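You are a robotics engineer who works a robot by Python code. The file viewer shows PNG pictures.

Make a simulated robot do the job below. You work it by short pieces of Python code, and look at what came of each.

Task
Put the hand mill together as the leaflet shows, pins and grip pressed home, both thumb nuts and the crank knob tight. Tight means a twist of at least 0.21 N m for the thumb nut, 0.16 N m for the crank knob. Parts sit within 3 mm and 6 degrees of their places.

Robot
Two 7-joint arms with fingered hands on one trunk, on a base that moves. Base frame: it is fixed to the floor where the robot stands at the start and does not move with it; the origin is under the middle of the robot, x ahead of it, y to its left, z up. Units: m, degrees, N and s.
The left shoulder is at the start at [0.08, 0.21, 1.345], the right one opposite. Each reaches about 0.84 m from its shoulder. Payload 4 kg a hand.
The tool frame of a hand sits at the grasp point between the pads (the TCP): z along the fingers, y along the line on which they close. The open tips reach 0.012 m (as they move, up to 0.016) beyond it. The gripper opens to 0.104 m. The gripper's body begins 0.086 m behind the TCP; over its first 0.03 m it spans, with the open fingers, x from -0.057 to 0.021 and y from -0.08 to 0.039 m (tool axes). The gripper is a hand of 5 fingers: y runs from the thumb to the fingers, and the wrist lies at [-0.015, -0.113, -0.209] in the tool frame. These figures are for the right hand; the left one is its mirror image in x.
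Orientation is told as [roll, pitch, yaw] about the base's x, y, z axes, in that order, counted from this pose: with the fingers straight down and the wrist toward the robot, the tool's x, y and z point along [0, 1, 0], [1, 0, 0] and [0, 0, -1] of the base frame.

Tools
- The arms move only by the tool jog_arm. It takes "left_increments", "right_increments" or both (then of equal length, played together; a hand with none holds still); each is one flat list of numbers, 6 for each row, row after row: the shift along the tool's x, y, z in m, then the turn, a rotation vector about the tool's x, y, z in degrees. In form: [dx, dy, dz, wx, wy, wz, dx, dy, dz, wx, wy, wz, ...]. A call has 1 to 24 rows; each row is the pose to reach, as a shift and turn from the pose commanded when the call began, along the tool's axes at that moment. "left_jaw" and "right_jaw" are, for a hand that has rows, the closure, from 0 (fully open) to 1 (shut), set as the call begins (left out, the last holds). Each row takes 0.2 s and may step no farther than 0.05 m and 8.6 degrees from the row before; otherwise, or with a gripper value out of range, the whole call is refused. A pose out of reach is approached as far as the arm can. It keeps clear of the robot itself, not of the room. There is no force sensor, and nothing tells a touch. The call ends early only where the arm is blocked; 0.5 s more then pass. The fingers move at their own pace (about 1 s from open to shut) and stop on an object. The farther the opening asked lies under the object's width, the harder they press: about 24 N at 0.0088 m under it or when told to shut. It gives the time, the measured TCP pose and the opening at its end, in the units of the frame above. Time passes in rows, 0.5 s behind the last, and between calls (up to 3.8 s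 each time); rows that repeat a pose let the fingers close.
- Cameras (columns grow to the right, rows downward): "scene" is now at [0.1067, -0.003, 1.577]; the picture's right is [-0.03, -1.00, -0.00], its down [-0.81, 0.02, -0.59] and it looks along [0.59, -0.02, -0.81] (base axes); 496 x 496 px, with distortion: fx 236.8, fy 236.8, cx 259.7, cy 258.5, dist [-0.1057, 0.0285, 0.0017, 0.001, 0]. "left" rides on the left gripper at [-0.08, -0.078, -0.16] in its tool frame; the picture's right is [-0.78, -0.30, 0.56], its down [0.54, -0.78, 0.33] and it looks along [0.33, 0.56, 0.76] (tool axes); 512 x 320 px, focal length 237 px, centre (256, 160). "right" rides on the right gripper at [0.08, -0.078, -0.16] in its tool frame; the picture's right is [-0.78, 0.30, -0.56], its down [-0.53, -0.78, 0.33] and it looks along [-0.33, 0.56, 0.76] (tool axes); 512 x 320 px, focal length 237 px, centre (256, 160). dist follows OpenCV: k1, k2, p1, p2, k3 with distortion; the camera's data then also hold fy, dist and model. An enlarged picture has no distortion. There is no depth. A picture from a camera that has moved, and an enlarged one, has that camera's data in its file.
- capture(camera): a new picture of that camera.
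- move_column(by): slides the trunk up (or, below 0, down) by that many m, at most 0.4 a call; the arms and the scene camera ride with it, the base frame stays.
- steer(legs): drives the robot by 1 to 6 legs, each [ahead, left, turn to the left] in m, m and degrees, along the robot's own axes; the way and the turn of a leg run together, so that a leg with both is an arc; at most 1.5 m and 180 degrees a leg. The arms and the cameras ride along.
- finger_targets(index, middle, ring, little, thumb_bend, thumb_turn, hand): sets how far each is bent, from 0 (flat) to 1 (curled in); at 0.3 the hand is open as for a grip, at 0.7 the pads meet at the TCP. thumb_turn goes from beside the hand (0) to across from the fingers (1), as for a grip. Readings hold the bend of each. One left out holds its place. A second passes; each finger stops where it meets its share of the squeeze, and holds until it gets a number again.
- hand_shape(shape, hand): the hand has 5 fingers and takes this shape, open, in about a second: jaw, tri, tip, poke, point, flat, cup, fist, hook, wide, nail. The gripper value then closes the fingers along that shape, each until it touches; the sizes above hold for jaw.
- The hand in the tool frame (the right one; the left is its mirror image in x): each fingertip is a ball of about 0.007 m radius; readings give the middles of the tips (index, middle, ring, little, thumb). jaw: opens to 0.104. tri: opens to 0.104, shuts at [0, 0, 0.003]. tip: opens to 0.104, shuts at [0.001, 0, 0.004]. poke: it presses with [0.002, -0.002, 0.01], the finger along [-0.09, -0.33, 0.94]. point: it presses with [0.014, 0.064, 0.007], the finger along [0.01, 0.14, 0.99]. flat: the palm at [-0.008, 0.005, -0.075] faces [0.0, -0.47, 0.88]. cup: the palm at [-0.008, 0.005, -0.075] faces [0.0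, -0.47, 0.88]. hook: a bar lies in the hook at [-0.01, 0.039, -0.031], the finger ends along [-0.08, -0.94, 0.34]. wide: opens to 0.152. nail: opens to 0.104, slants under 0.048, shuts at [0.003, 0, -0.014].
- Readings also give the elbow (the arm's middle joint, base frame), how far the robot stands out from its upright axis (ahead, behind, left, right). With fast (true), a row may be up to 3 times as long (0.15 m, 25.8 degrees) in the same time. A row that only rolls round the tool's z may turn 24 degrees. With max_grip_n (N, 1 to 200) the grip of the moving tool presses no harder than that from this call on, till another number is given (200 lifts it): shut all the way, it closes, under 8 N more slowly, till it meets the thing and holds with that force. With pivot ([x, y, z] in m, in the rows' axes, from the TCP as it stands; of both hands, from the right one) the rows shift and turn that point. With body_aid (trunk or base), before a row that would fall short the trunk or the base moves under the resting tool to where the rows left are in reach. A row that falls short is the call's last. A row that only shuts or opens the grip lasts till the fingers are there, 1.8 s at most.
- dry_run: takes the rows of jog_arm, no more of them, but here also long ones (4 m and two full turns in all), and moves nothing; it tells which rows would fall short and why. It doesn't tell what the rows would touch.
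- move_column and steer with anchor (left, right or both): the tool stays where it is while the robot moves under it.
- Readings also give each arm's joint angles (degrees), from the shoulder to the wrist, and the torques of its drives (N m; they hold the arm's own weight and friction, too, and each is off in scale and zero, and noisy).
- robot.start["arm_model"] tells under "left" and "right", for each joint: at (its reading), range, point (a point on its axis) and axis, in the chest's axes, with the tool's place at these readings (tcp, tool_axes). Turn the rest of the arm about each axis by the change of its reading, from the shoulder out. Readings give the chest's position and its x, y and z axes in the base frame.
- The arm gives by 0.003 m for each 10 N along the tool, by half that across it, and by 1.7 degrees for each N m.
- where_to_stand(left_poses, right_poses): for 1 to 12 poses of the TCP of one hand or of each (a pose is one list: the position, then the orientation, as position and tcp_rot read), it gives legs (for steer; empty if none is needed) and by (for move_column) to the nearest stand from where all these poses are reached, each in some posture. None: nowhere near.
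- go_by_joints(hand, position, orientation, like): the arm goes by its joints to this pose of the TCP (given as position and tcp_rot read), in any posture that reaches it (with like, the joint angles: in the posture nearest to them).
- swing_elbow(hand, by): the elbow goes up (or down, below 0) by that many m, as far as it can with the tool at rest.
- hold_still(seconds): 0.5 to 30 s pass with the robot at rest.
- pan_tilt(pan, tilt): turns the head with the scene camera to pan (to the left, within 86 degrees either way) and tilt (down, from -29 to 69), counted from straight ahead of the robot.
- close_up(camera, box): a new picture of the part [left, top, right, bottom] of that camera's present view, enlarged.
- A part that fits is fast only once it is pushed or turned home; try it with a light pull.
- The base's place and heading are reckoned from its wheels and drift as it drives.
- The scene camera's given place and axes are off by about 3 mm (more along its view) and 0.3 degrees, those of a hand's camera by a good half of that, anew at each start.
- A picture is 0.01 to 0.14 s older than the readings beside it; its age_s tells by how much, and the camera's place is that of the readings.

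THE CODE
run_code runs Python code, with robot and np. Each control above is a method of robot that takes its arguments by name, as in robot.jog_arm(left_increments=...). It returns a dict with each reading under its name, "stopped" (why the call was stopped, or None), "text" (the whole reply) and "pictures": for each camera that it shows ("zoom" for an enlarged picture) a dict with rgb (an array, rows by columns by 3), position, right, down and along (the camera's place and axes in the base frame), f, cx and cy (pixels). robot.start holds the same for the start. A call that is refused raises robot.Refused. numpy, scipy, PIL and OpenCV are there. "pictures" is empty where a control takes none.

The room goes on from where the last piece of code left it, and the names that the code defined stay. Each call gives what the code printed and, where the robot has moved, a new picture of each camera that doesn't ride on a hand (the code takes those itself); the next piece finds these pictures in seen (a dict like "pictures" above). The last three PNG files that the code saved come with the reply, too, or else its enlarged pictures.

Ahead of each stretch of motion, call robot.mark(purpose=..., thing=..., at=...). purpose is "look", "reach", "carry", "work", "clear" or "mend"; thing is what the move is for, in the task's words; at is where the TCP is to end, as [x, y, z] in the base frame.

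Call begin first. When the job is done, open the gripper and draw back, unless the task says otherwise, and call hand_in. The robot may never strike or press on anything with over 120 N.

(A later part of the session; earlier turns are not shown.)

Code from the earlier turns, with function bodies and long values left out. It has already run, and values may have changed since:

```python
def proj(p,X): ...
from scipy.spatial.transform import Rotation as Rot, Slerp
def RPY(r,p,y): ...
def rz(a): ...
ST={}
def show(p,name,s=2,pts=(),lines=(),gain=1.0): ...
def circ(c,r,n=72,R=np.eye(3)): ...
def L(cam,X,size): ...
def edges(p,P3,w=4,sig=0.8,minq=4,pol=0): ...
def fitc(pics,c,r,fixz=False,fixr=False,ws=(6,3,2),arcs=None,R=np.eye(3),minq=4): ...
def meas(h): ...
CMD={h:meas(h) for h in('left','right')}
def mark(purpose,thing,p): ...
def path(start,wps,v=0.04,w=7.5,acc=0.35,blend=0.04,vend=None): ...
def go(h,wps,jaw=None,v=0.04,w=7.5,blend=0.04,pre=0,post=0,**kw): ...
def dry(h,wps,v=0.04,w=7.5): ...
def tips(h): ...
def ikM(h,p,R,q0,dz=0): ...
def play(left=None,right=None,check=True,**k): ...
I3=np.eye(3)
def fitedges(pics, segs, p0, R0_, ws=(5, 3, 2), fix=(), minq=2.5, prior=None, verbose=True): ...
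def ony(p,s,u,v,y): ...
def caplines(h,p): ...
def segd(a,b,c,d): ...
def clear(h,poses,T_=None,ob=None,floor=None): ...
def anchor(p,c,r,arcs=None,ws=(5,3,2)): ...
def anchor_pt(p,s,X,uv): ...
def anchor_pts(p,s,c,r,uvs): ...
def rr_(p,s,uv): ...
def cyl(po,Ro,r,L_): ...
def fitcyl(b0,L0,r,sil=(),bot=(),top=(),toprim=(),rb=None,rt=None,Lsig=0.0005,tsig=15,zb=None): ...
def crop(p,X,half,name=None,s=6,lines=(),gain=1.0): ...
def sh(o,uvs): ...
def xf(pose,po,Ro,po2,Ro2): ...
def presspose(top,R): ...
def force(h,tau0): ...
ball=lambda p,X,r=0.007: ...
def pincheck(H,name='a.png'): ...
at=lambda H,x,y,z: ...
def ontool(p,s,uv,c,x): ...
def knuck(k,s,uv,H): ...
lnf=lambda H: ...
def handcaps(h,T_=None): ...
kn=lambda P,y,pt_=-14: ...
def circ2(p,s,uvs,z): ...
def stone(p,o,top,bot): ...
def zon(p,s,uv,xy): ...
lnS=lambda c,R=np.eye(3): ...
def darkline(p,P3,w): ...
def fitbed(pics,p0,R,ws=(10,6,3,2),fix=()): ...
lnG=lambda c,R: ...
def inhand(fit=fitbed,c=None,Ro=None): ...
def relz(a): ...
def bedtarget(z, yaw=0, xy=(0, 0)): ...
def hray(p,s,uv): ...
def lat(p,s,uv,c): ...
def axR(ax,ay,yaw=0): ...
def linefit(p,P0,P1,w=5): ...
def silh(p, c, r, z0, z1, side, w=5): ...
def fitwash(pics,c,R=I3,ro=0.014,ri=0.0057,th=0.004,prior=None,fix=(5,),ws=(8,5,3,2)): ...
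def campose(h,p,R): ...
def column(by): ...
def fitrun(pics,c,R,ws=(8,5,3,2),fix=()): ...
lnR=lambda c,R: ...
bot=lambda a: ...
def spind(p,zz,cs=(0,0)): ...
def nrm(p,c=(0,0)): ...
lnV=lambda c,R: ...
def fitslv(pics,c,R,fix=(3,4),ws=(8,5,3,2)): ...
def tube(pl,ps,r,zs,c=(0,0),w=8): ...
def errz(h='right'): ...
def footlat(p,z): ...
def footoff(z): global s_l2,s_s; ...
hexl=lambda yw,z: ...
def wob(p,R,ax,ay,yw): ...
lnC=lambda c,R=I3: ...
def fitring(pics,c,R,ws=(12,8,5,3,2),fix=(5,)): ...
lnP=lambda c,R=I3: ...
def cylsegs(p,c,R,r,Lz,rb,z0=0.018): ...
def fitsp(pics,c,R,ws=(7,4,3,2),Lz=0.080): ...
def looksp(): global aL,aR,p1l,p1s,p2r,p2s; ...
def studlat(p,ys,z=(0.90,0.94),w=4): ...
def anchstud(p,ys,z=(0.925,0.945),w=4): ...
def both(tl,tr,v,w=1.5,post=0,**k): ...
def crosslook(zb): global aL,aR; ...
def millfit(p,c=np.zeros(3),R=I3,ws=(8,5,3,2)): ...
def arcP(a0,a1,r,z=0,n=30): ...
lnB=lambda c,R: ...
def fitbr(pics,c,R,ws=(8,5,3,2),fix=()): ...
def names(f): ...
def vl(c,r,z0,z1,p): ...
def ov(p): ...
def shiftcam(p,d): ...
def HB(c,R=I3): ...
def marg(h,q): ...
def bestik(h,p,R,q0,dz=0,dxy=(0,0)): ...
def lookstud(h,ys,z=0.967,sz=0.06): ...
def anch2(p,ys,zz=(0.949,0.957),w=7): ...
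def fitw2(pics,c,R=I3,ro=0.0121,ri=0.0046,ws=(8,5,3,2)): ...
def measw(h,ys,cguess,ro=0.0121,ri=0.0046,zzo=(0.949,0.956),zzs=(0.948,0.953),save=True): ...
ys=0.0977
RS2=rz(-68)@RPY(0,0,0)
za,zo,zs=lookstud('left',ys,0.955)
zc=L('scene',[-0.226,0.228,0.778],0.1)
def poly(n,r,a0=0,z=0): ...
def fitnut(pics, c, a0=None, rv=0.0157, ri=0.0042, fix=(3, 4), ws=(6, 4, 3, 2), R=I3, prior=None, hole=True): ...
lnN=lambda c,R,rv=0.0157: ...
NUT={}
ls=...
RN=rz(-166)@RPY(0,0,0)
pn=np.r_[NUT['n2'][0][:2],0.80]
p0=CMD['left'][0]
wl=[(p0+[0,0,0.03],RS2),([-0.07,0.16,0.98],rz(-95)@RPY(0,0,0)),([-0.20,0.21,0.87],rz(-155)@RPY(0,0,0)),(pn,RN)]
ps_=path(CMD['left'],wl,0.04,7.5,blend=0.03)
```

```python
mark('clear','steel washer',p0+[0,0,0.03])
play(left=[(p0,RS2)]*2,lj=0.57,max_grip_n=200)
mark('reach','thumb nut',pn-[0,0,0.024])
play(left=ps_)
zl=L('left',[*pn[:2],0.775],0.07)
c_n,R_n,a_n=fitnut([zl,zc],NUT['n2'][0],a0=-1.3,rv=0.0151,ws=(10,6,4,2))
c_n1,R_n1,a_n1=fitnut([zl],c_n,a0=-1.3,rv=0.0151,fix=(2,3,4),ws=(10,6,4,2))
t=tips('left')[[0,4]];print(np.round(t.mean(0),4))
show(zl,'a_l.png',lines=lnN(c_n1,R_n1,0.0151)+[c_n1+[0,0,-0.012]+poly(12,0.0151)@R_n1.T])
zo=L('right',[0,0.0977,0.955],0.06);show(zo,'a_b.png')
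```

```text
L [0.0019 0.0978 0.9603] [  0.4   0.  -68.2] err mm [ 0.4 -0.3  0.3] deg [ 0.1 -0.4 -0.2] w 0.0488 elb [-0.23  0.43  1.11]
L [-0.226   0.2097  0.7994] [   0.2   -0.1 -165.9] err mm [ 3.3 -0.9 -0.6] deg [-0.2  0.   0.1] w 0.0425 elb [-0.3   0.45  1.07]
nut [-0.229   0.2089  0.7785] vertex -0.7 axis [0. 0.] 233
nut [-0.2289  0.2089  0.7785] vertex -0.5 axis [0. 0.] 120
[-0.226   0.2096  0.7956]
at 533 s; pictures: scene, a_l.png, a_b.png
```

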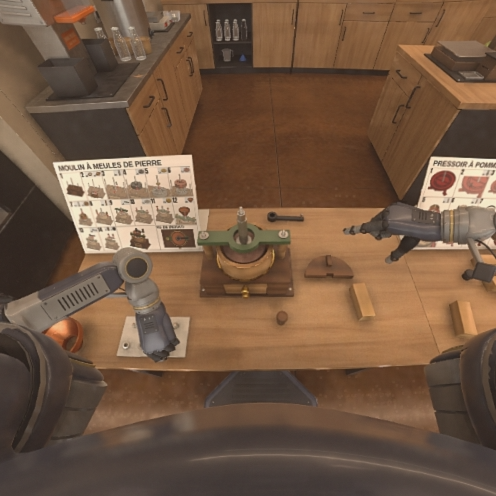

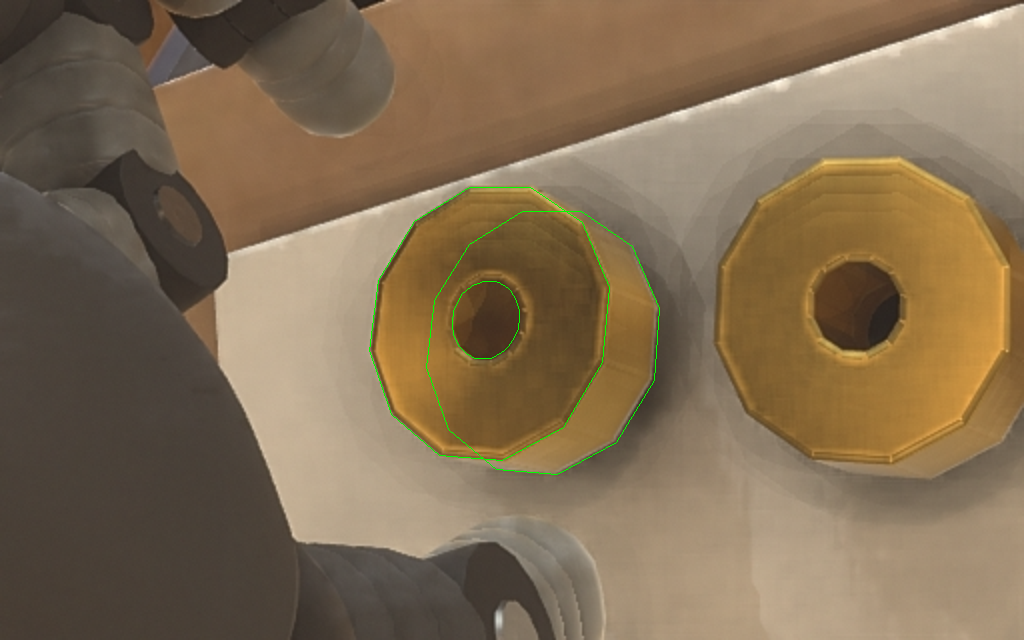

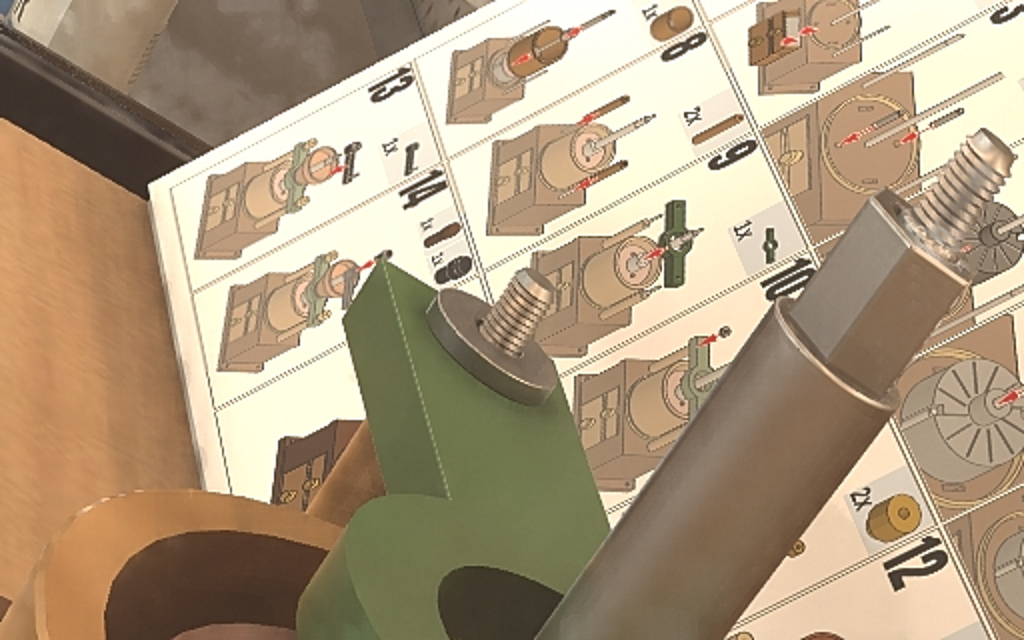

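```python
go('left',[([-0.2308,0.2095,0.7772],RN)],v=0.014)
zl=L('left',[*pn[:2],0.775],0.07)
c_n1,R_n1,a_n1=fitnut([zl],c_n,a0=-0.7,rv=0.0151,fix=(2,3,4),ws=(12,6,4,2))
t=tips('left')[[0,4]];print(np.round(t.mean(0),4),np.round(RN.T@(c_n1-t.mean(0))*1000,1))
c_n2,R_n2,a_n2=fitnut([zl],c_n1,a0=-0.7,rv=0.0151,fix=(3,4),ws=(4,2))
show(zl,'a_l.png',lines=lnN(c_n1,R_n1,0.0151),pts=t)
```

```text
L [-0.2303  0.2095  0.7778] [   0.2    0.1 -165.7] err mm [ 0.5 -0.   0.6] deg [-0.2 -0.1  0.3] w 0.0431 elb [-0.31  0.44  1.07]
nut [-0.2304  0.2094  0.7785] vertex -0.9 axis [0. 0.] 120
[-0.2302  0.2092  0.7741] [-0.2  0.1 -4.4]
nut [-0.2301  0.21    0.7794] vertex -0.5 axis [0. 0.] 120
at 538 s; pictures: scene, a_l.png
```

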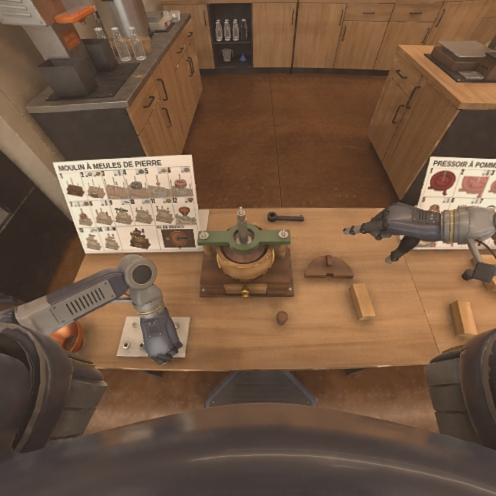

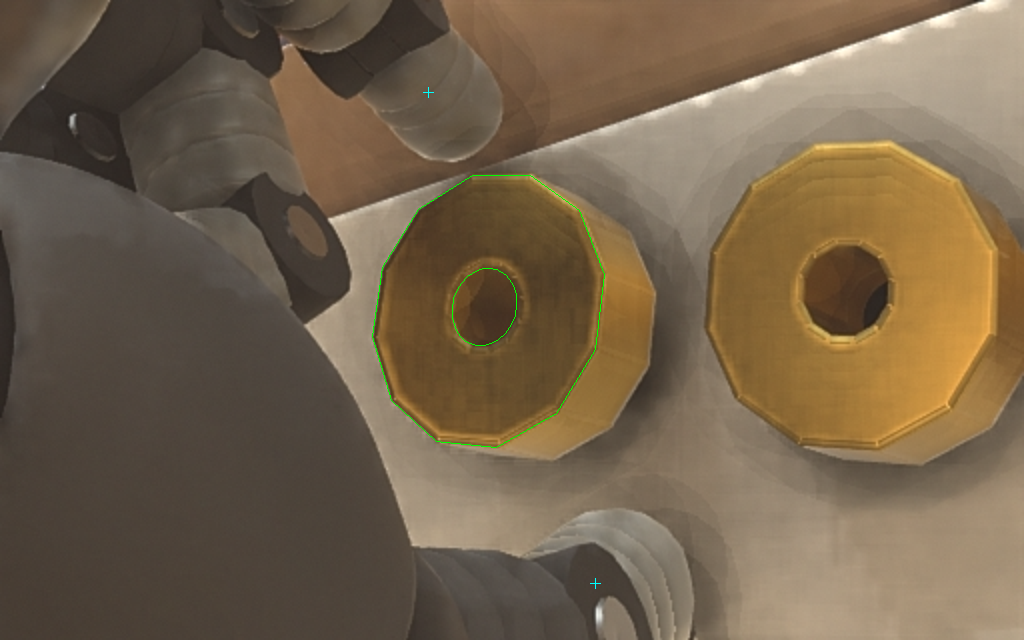

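```python
pw=CMD['left'][0]
play(left=[(pw,RN)]*3,lj=0.9,max_grip_n=14)
zl=L('left',[*pn[:2],0.775],0.07);show(zl,'a_a.png')
mark('carry','thumb nut',[0,0.0977,0.975])
go('left',[(pw+[0,0,0.03],RN)],v=0.014)
p,R=meas('left');zl=L('left',p,0.07)
cn,Rn,an=fitnut([zl],p+[0,0,0.001],a0=-0.7,rv=0.0151,fix=(),prior=3,ws=(10,6,4,2));print('in hand',np.round(R.T@(cn-p),4))
show(zl,'a_l.png',lines=lnN(cn,Rn,0.0151))
```

```text
L [-0.2308  0.2089  0.7776] [   0.1   -0.3 -165.7] err mm [-0.  -0.6  0.4] deg [-0.2  0.3  0.3] w 0.0235 elb [-0.31  0.44  1.07]
L [-0.2295  0.2088  0.8077] [   0.1   -0.3 -165.7] err mm [ 1.3 -0.7  0.5] deg [-0.2  0.3  0.3] w 0.0234 elb [-0.31  0.45  1.08]
nut [-0.2302  0.2102  0.809 ] vertex -3.2 axis [-0.  -0.2] 118
in hand [-0.0016  0.0003 -0.0013]
at 545 s; pictures: scene, a_a.png, a_l.png
```

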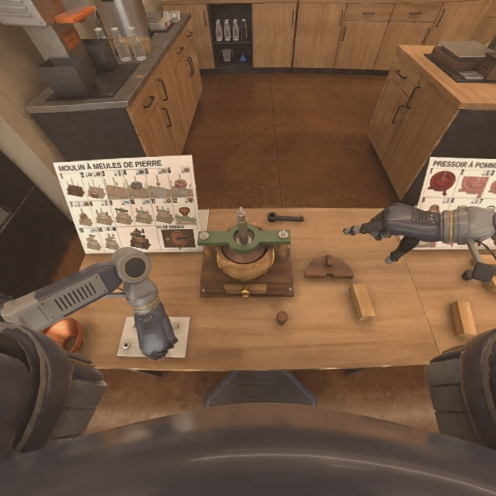

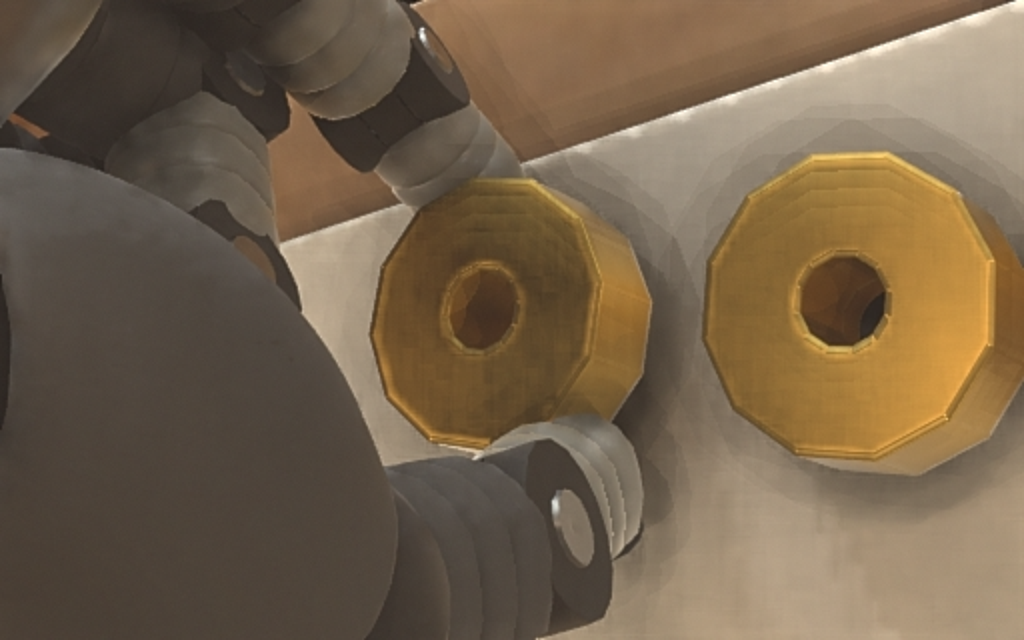

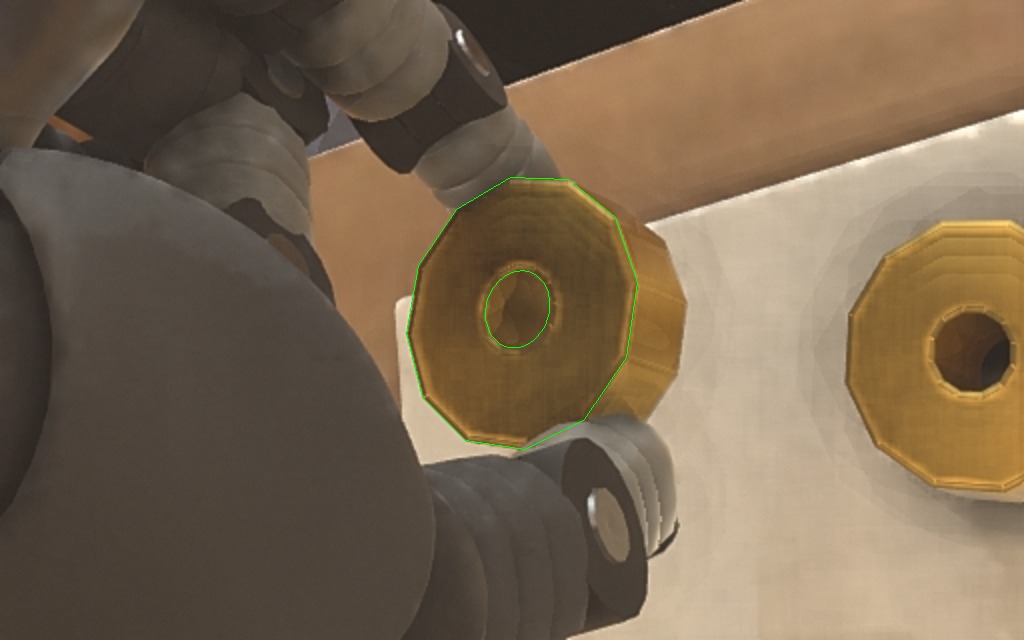

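```python
ys=0.0977;hn=np.array([-0.0013,0.0003,-0.0013])
pt=np.array([0.0003,ys-0.0003,0.9855])-RS2@hn
wl=[([-0.20,0.2,0.90],rz(-150)@RPY(0,0,0)),([-0.05,0.125,1.01],rz(-85)@RPY(0,0,0)),(pt+[0,0,0.015],RS2),(pt,RS2)]
ps_=path(CMD['left'],wl,0.04,7.5,blend=0.025);print(clear('left',ps_[:-2]),len(ps_))
play(left=ps_)
za,zo,zs=lookstud('left',ys,0.972)
zo2=anch2(zo,ys,(0.953,0.96),w=8);zs2=anch2(zs,ys,(0.952,0.956),w=4)
p,R=meas('left');cn,Rn,an=fitnut([zo2,zs2],p+R@hn,a0=-3.2+98,rv=0.0151,fix=(),prior=2,ws=(10,6,4,2))
for z_,nm in((za,'a'),(zo2,'b'),(zs2,'c')): show(z_,f'a_{nm}.png',lines=lnN(cn,Rn,0.0151)+[circ([0,ys,0.9635],0.003)]+vl([0,ys],0.004,0.951,0.9635,z_))
```

```text
{'spindle': (0.0553, 'f0', 14), 'studL': (0.0251, 'f0', 14), 'studR': (0.1678, 'f0', 14), 'sleeve': (0.0515, 'f0', 14)} 17
L [0.0013 0.0984 0.9834] [  0.1  -0.1 -68.3] err mm [-0.1  0.3 -0.8] deg [-0.1 -0.1 -0.3] w 0.0232 elb [-0.23  0.44  1.16]
 stud lat [0.86 5.41 0.47 0.72]
 stud lat [-0.1   8.61  0.29  0.37]
nut [-0.0004  0.0978  0.986 ] vertex 93.6 axis [ 0.8 -0.3] 218
at 554 s; pictures: scene, a_a.png, a_b.png, a_c.png
```

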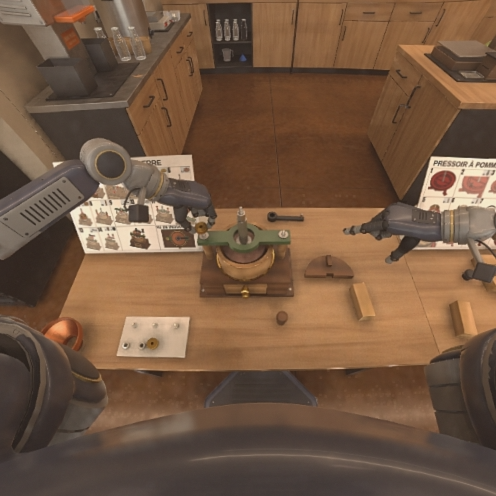

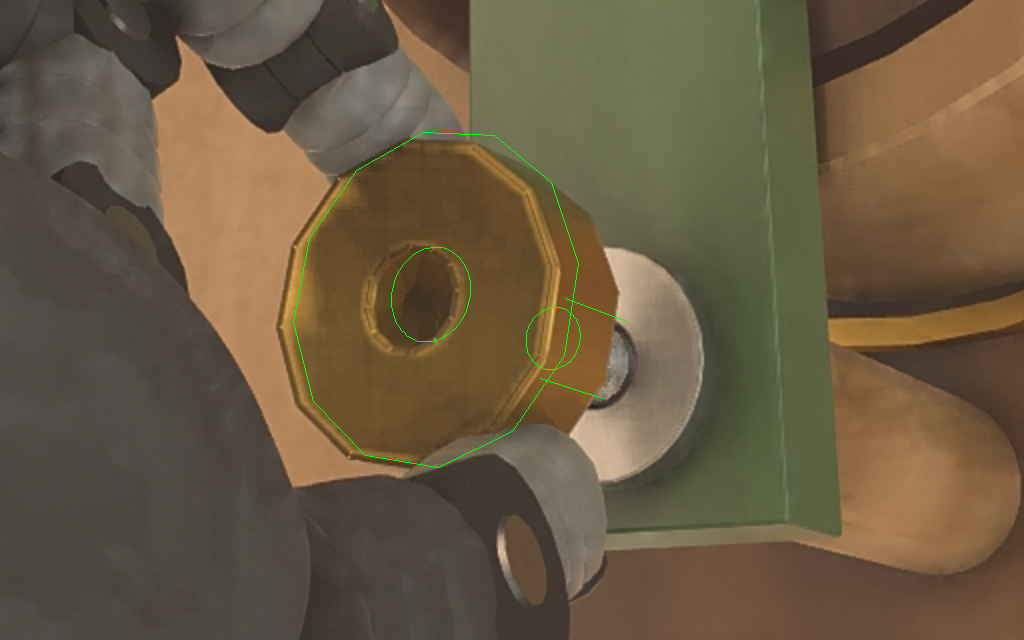

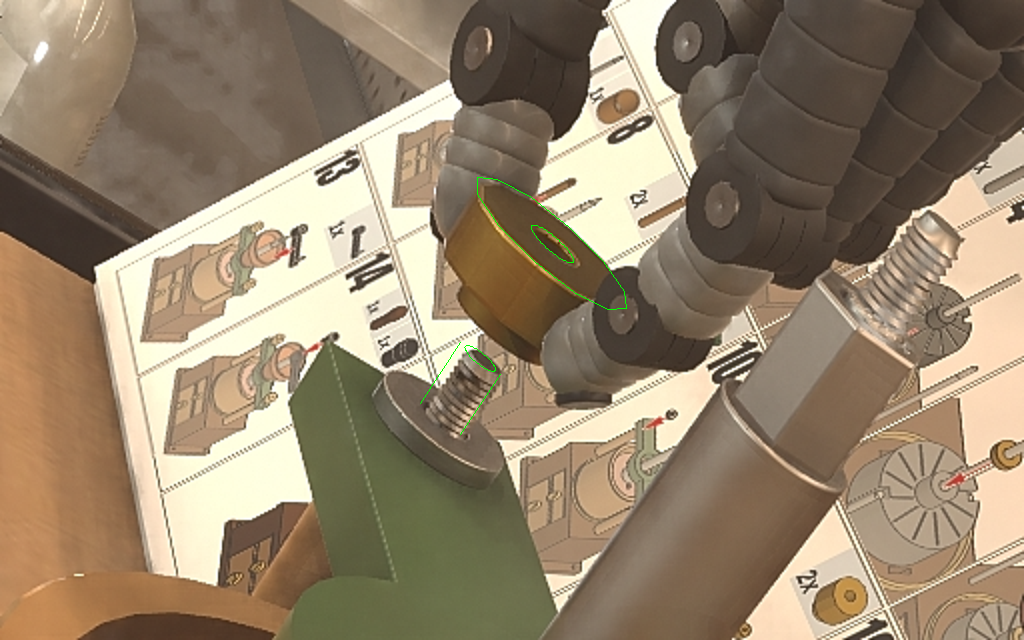

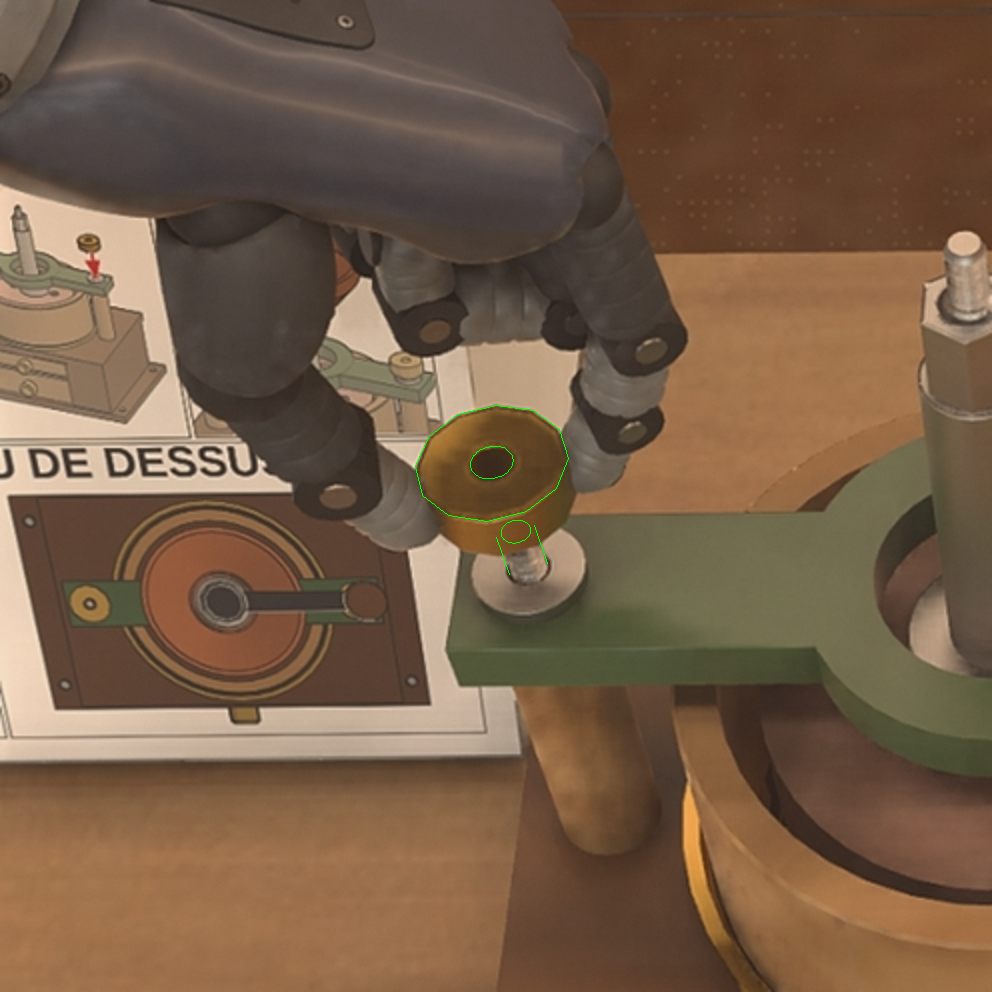

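```python
cn,Rn,an=fitnut([zo,zs2],cn,a0=an,rv=0.0151,fix=(),prior=2,ws=(6,4,2))
crop(zo,[0,ys,0.968],80,'a_b.png',s=6,lines=lnN(cn,Rn,0.0151)+[circ([0,ys,0.9635],0.003),circ([0,ys,0.951],0.0121),circ(cn-[0,0,0.016],0.009),circ(cn-[0,0,0.011],0.0151)]+vl([0,ys],0.004,0.951,0.9635,zo))
```

```text
nut [-0.0002  0.0978  0.9858] vertex 93.3 axis [ 0.4 -0.4] 218
crop origin 1018 540 scale 6
at 554 s; pictures: a_b.png
```

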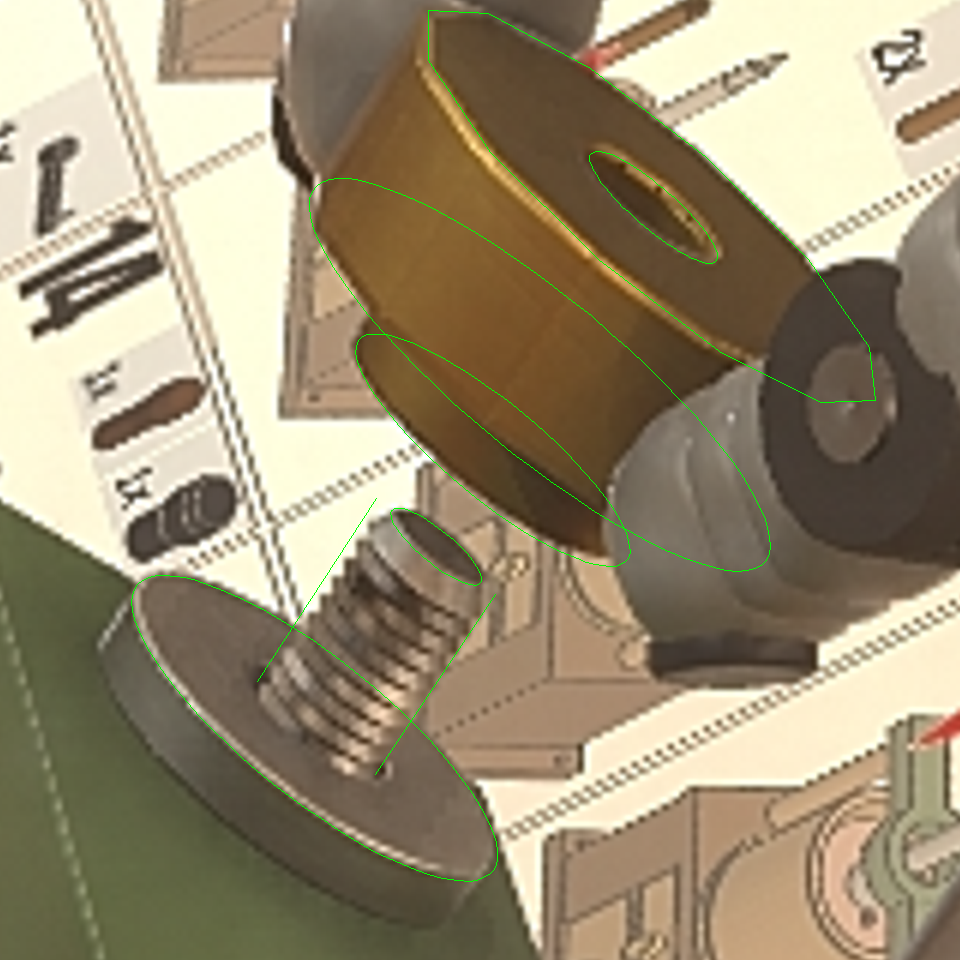

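```python
p0=CMD['left'][0]
go('left',[(p0+[0.0002,0,-0.009],RS2)],v=0.003)
def nutlook(h,ys,cg,ag,save=True,zs_on=True):
    o='right' if h=='left' else 'left'
    zo=L(o,[0,ys,0.965],0.06);pics=[zo]
    if zs_on: zs=L('scene',[0,ys,0.965],0.06);pics.append(zs)
    cn,Rn,an=fitnut(pics,np.array(cg,float),a0=ag,rv=0.0151,fix=(),prior=2,ws=(8,5,3,2))
    if save: crop(zo,[0,ys,0.965],80,'a_b.png',s=6,lines=lnN(cn,Rn,0.0151)+[circ([0,ys,0.951],0.0121)])
    return cn,Rn,an
cn,Rn,an=nutlook('left',ys,cn-[0,0,0.009],an)
za=L('left',[0,ys,0.972],0.06);show(za,'a_a.png')
```

```text
L [0.0032 0.0993 0.9742] [  0.   -0.1 -68.3] err mm [ 1.6  1.2 -1. ] deg [-0.1 -0.  -0.3] w 0.0232 elb [-0.23  0.43  1.16]
nut [0.0009 0.0967 0.9769] vertex 93.4 axis [ 0.5 -1.2] 224
crop origin 1059 493 scale 6
at 561 s; pictures: scene, a_b.png, a_a.png
```

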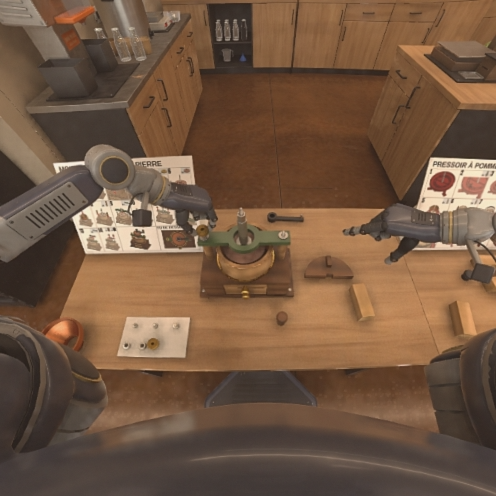

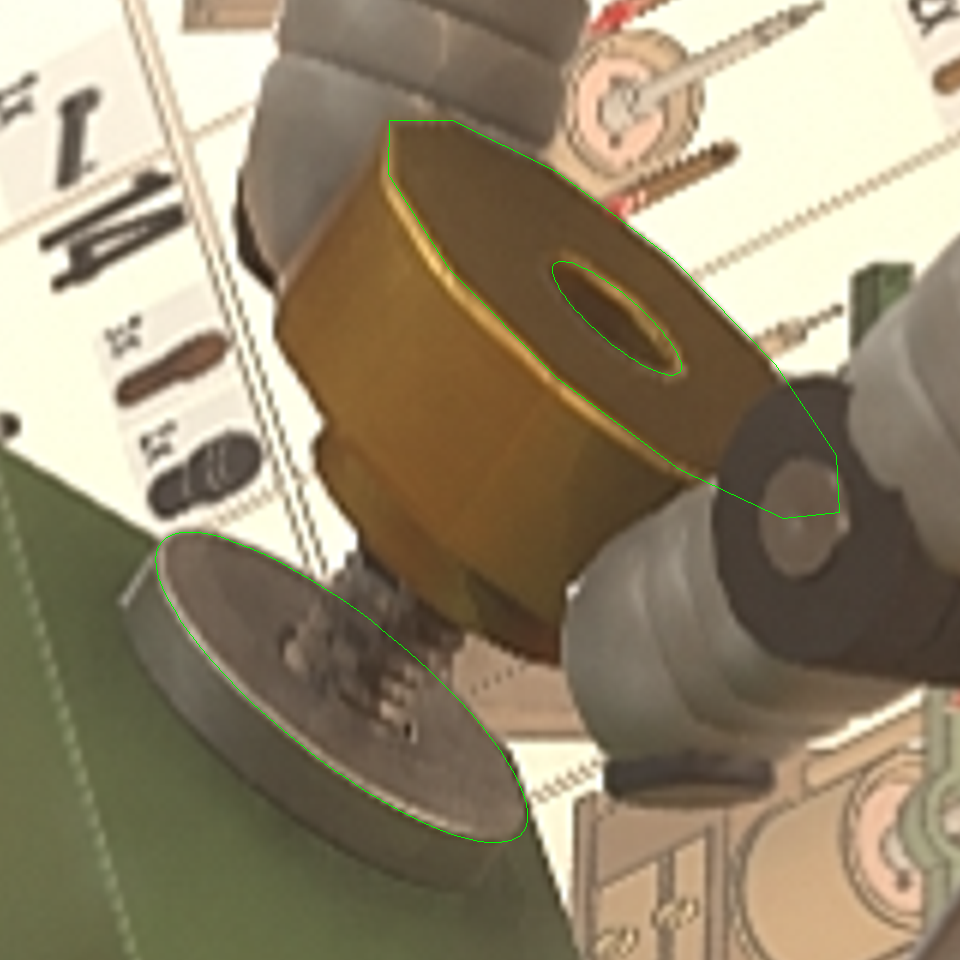

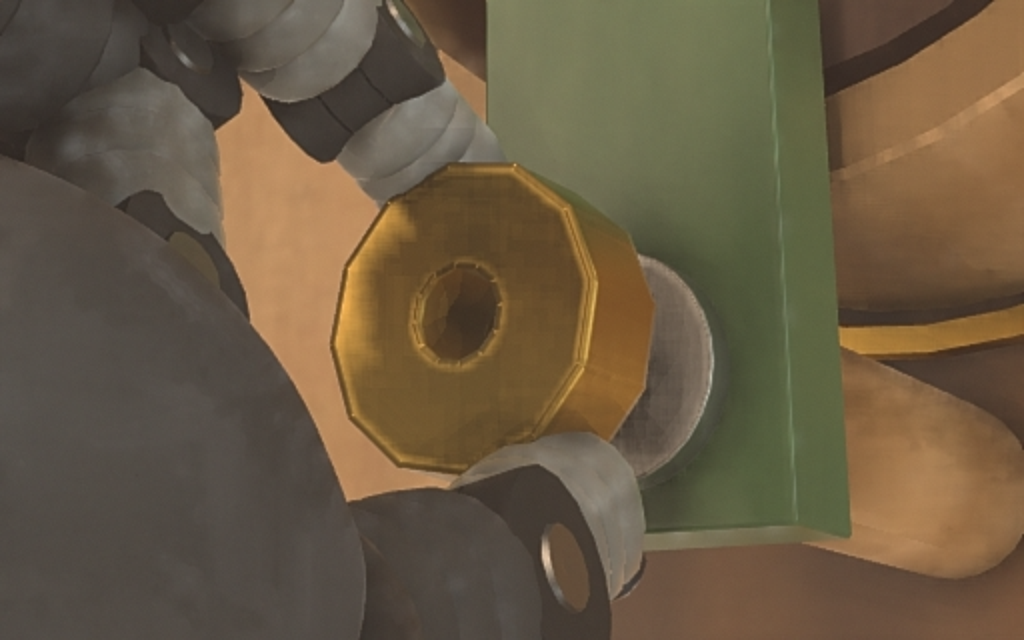

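```python
p0=CMD['left'][0]
go('left',[(p0+[0,0,-0.003],RS2)],v=0.003)
cn,Rn,an=nutlook('left',ys,cn-[0,0,0.002],an)
print(np.round(tips('left')[[0,4]],4),ST['left_fingertips'][0],ST['left_fingertips'][4])
```

```text
L [0.0029 0.0978 0.9715] [  0.1  -0.1 -68.3] err mm [ 1.3 -0.3 -0.7] deg [-0.1 -0.1 -0.3] w 0.0231 elb [-0.23  0.43  1.16]
nut [0.0008 0.0978 0.9749] vertex 94.1 axis [ 1.  -1.4] 226
crop origin 1060 478 scale 6
[[ 0.0096  0.0818  0.9676]
 [-0.005   0.1153  0.9686]] [0.0003, 0.0174, 0.0039] [-0.0009, -0.0192, 0.0029]
at 566 s; pictures: scene, a_b.png
```

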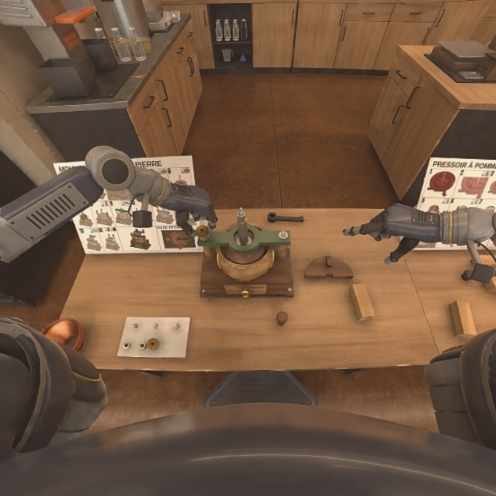

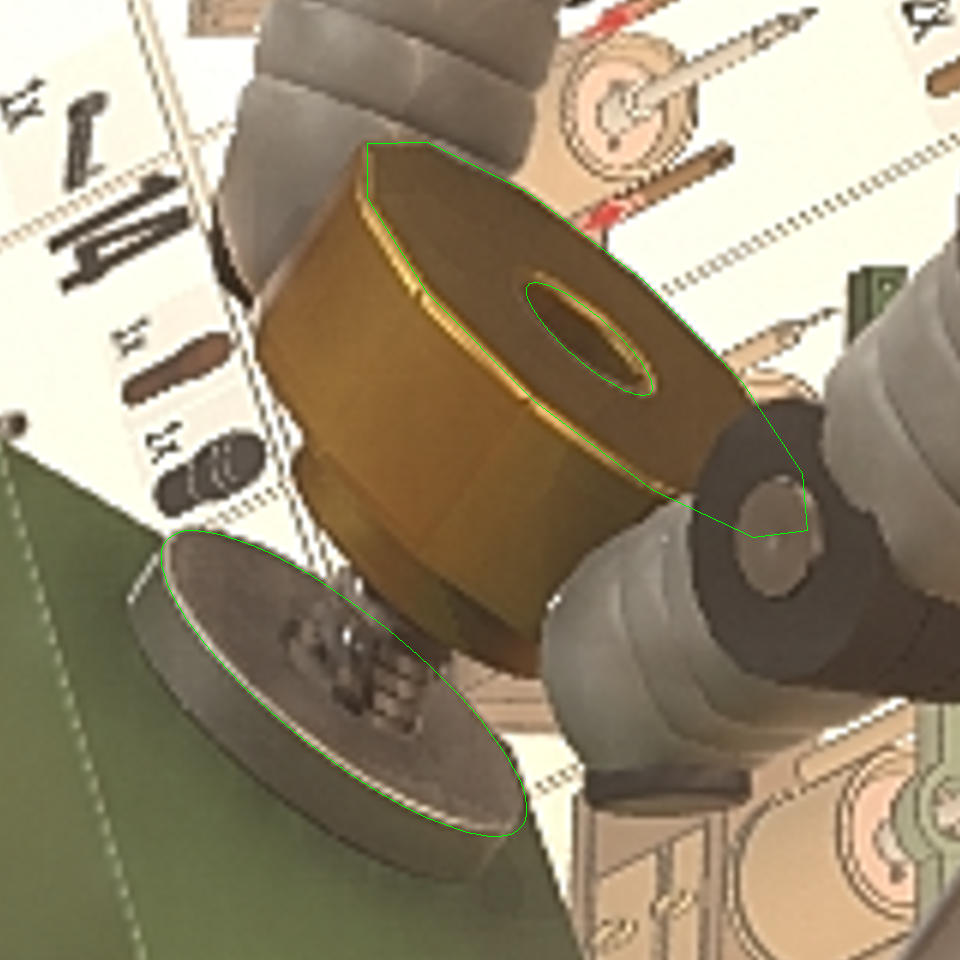

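```python
def spin(c,off,y0,y1,z0,z1,step=8.0,ease=True):
    n=int(np.ceil(abs(y1-y0)/step*(1.0 if not ease else 1.0)))+(2 if ease else 0)
    w=np.ones(n)
    if ease and n>=4: w[0]=w[-1]=0.35;w[1]=w[-2]=0.75
    f=np.cumsum(w)/w.sum();out=[]
    for s in f:
        R=rz(y0+s*(y1-y0))@RPY(0,0,0);p=np.array([c[0],c[1],0.])-R@np.array([off[0],off[1],0.]);p[2]=z0+s*(z1-z0);out.append((p,R))
    return out
p0=CMD['left'][0];cS=np.array([0,ys]);off=(RS2.T@np.r_[cS-p0[:2],0])[:2];print(off,p0)
mark('work','thumb nut',p0-[0,0,0.002])
play(left=spin(cS,off,-68,-158,p0[2],p0[2]-0.002))
cn,Rn,an=nutlook('left',ys,cn-[0,0,0.001],an-90,zs_on=True)
print(ST['left_fingertips'][0],ST['left_fingertips'][4]);za=L('left',[0,ys,0.972],0.06);show(za,'a_a.png')
```

```text
[-0.0017 -0.0002] [0.0016 0.0982 0.9722]
L [0.0007 0.0958 0.969 ] [   0.    -0.2 -158.2] err mm [ 0.2 -0.3 -1.2] deg [-0.1  0.2 -0.2] w 0.0233 elb [-0.11  0.33  1.18]
nut [-0.0003  0.0973  0.9715] vertex 4.8 axis [-0.1 -0.8] 147
crop origin 1060 475 scale 6
[0.0005, 0.0167, 0.0041] [-0.0012, -0.02, 0.0016]
at 573 s; pictures: scene, a_b.png, a_a.png
```

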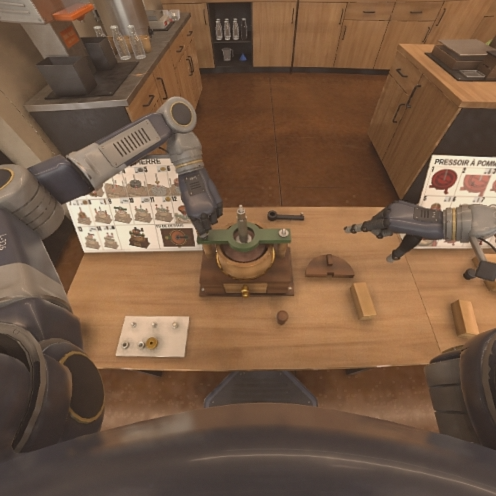

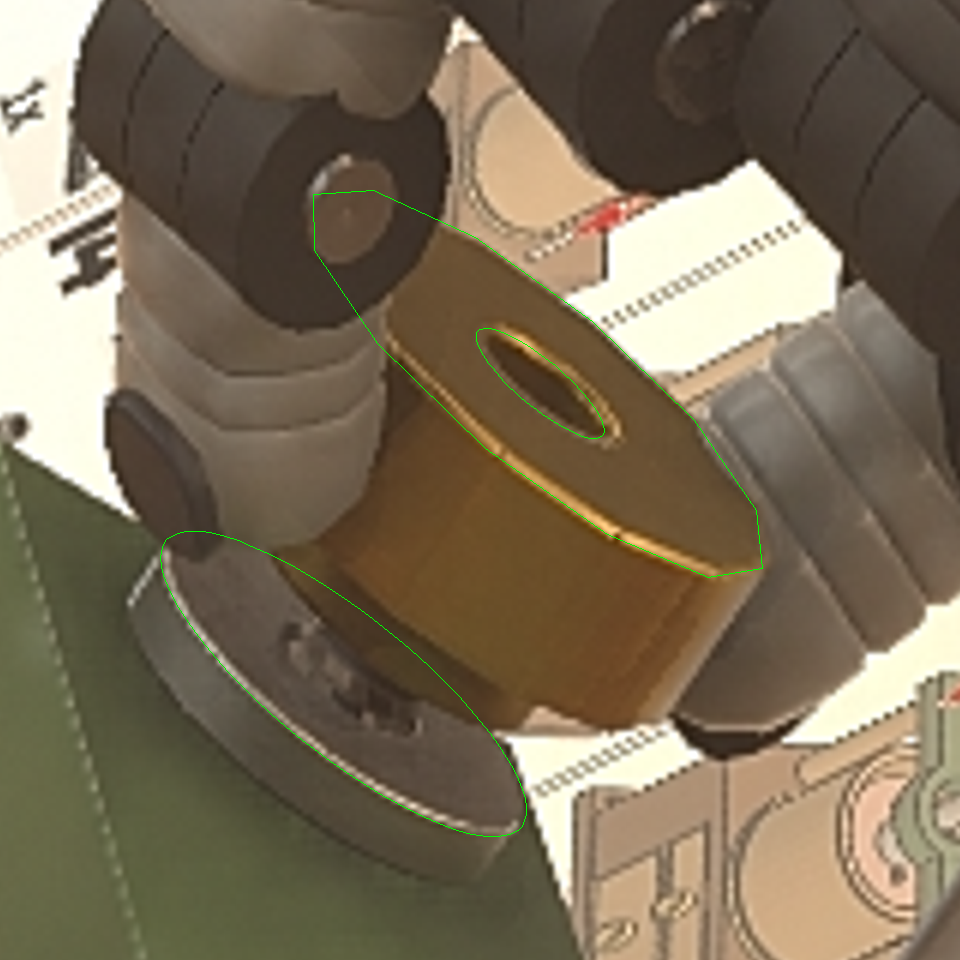

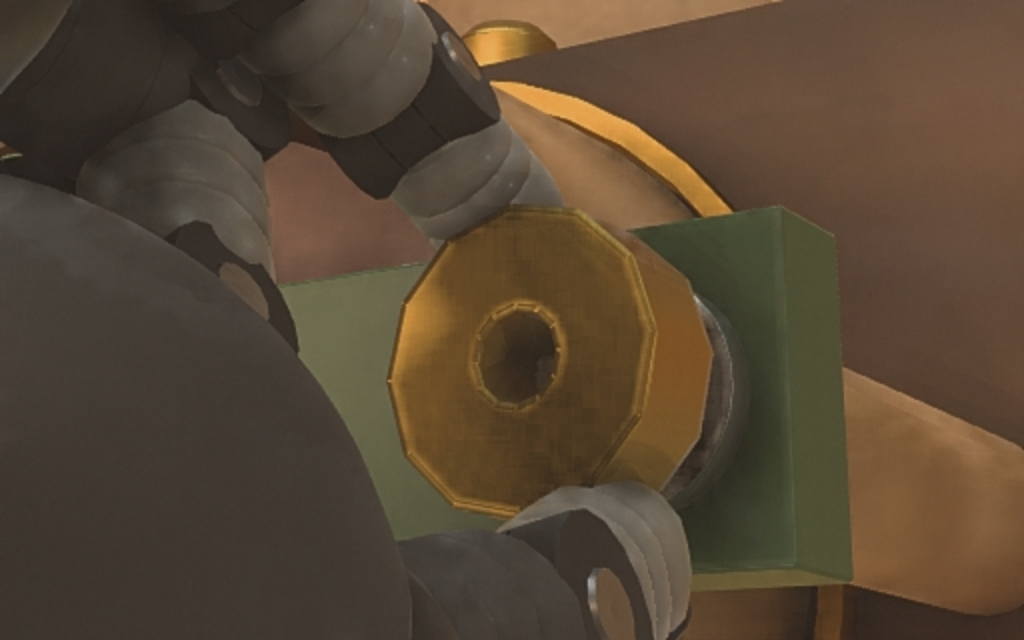

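```python
def nutz(h,ys,zg,ag,save=True,z_=None):
    o='right' if h=='left' else 'left'
    zo=z_ or L(o,[0,ys,0.962],0.06)
    az=np.degrees(np.arctan2(*(zo['position'][:2]-[0,ys])[::-1]))
    c,_=fitedges([zo],[[arcP(az-100,az+100,0.0121,0,60)]],[0,ys,0.951],I3,ws=(6,3,2),fix=(2,3,4,5),minq=3,verbose=False)
    zo=shiftcam(zo,c-[0,ys,0.951])
    cn,Rn,an=fitnut([zo],np.array([0,ys,zg]),a0=ag,rv=0.0151,fix=(0,1,3,4),ws=(10,6,3,2),hole=False)
    if save: crop(zo,[0,ys,0.962],80,'a_b.png',s=6,lines=lnN(cn,Rn,0.0151)+[circ([0,ys,0.951],0.0121)])
    return cn[2],an
z1,a1=nutz('left',ys,0.9718,4.8)
p0=CMD['left'][0];pz=np.array([0,ys,p0[2]])
play(left=[(pz,CMD['left'][1])],lj=0.57)
ps_=spin(cS,(0,0),-158,22,pz[2],pz[2],step=20)
play(left=ps_)
z2,a2=nutz('left',ys,z1,a1)
print(ST['left_joint angles'],ST['t']);za=L('left',[0,ys,0.968],0.06);show(za,'a_a.png')
```

```text
nut [0.     0.0977 0.9715] vertex 4.2 axis [0. 0.] 99
crop origin 1066 487 scale 6
L [0.0005 0.096  0.9708] [  -0.1   -0.1 -158.1] err mm [ 0.5 -1.7  0.6] deg [ 0.1  0.1 -0.1] w 0.0455 elb [-0.11  0.33  1.18]
L [0.0018 0.0983 0.9702] [-0.3  0.  22.1] err mm [1.8 0.6 0. ] deg [-0.3 -0.1  0.1] w 0.0457 elb [-0.14  0.37  1.2 ]
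nut [0.     0.0977 0.9715] vertex 0.4 axis [0. 0.] 120
crop origin 1073 483 scale 6
[37.8, 93.9, -92.0, 117.4, 56.2, -94.2, 102.2] 582.7
at 586 s; pictures: scene, a_b.png, a_a.png
```

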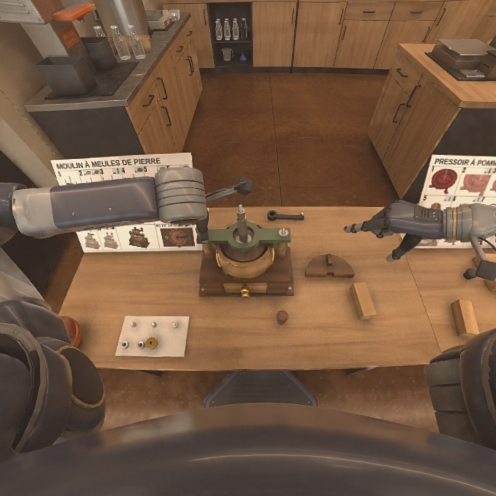

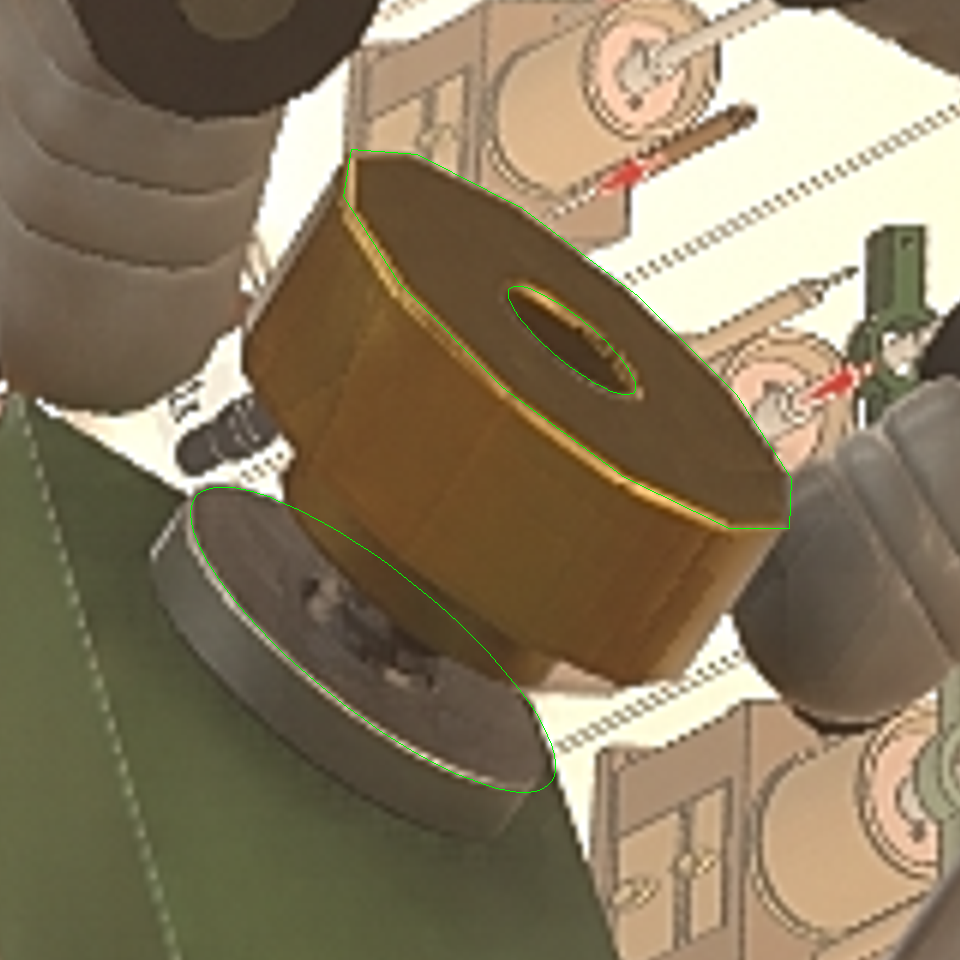

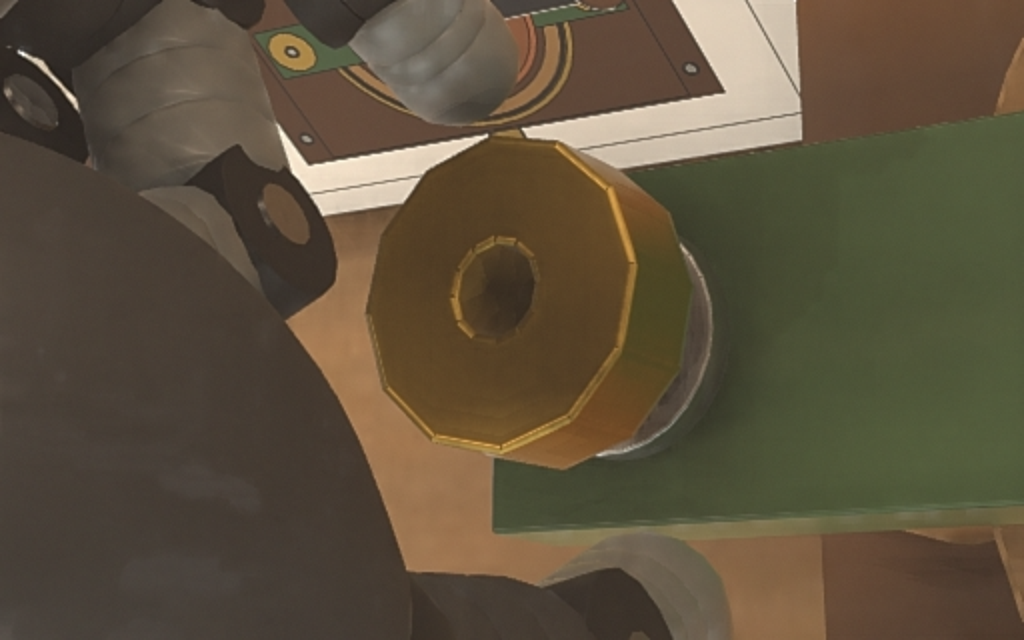

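```python
z0=CMD['left'][0][2]-0.0005
play(left=[(np.array([0,ys,z0]),CMD['left'][1])]*2,lj=0.9,max_grip_n=14)
print(ST['left_fingertips'][0],ST['left_fingertips'][4])
play(left=spin(cS,(0,0),22,-158,z0,z0-0.001,step=16))
print(ST['left_fingertips'][0],ST['left_fingertips'][4],ST['t'])
z3,a3=nutz('left',ys,z2-0.001,a2);za=L('left',[0,ys,0.968],0.06);show(za,'a_a.png')
```

```text
L [0.0011 0.0986 0.9691] [-0.2  0.  22. ] err mm [ 1.1  0.9 -0.6] deg [-0.2 -0.1  0. ] w 0.0244 elb [-0.15  0.37  1.2 ]
[-0.0004, 0.019, 0.0044] [0.0002, -0.018, 0.002]
L [0.0007 0.0971 0.9687] [   0.3    0.  -158.2] err mm [ 0.7 -0.6  0. ] deg [-0.3 -0.1 -0.2] w 0.023 elb [-0.12  0.33  1.18]
[0.0, 0.0168, 0.0042] [-0.0012, -0.0199, 0.0029] 593.3
nut [0.     0.0977 0.9709] vertex 7.6 axis [0. 0.] 100
crop origin 1093 485 scale 6
at 597 s; pictures: scene, a_b.png, a_a.png
```

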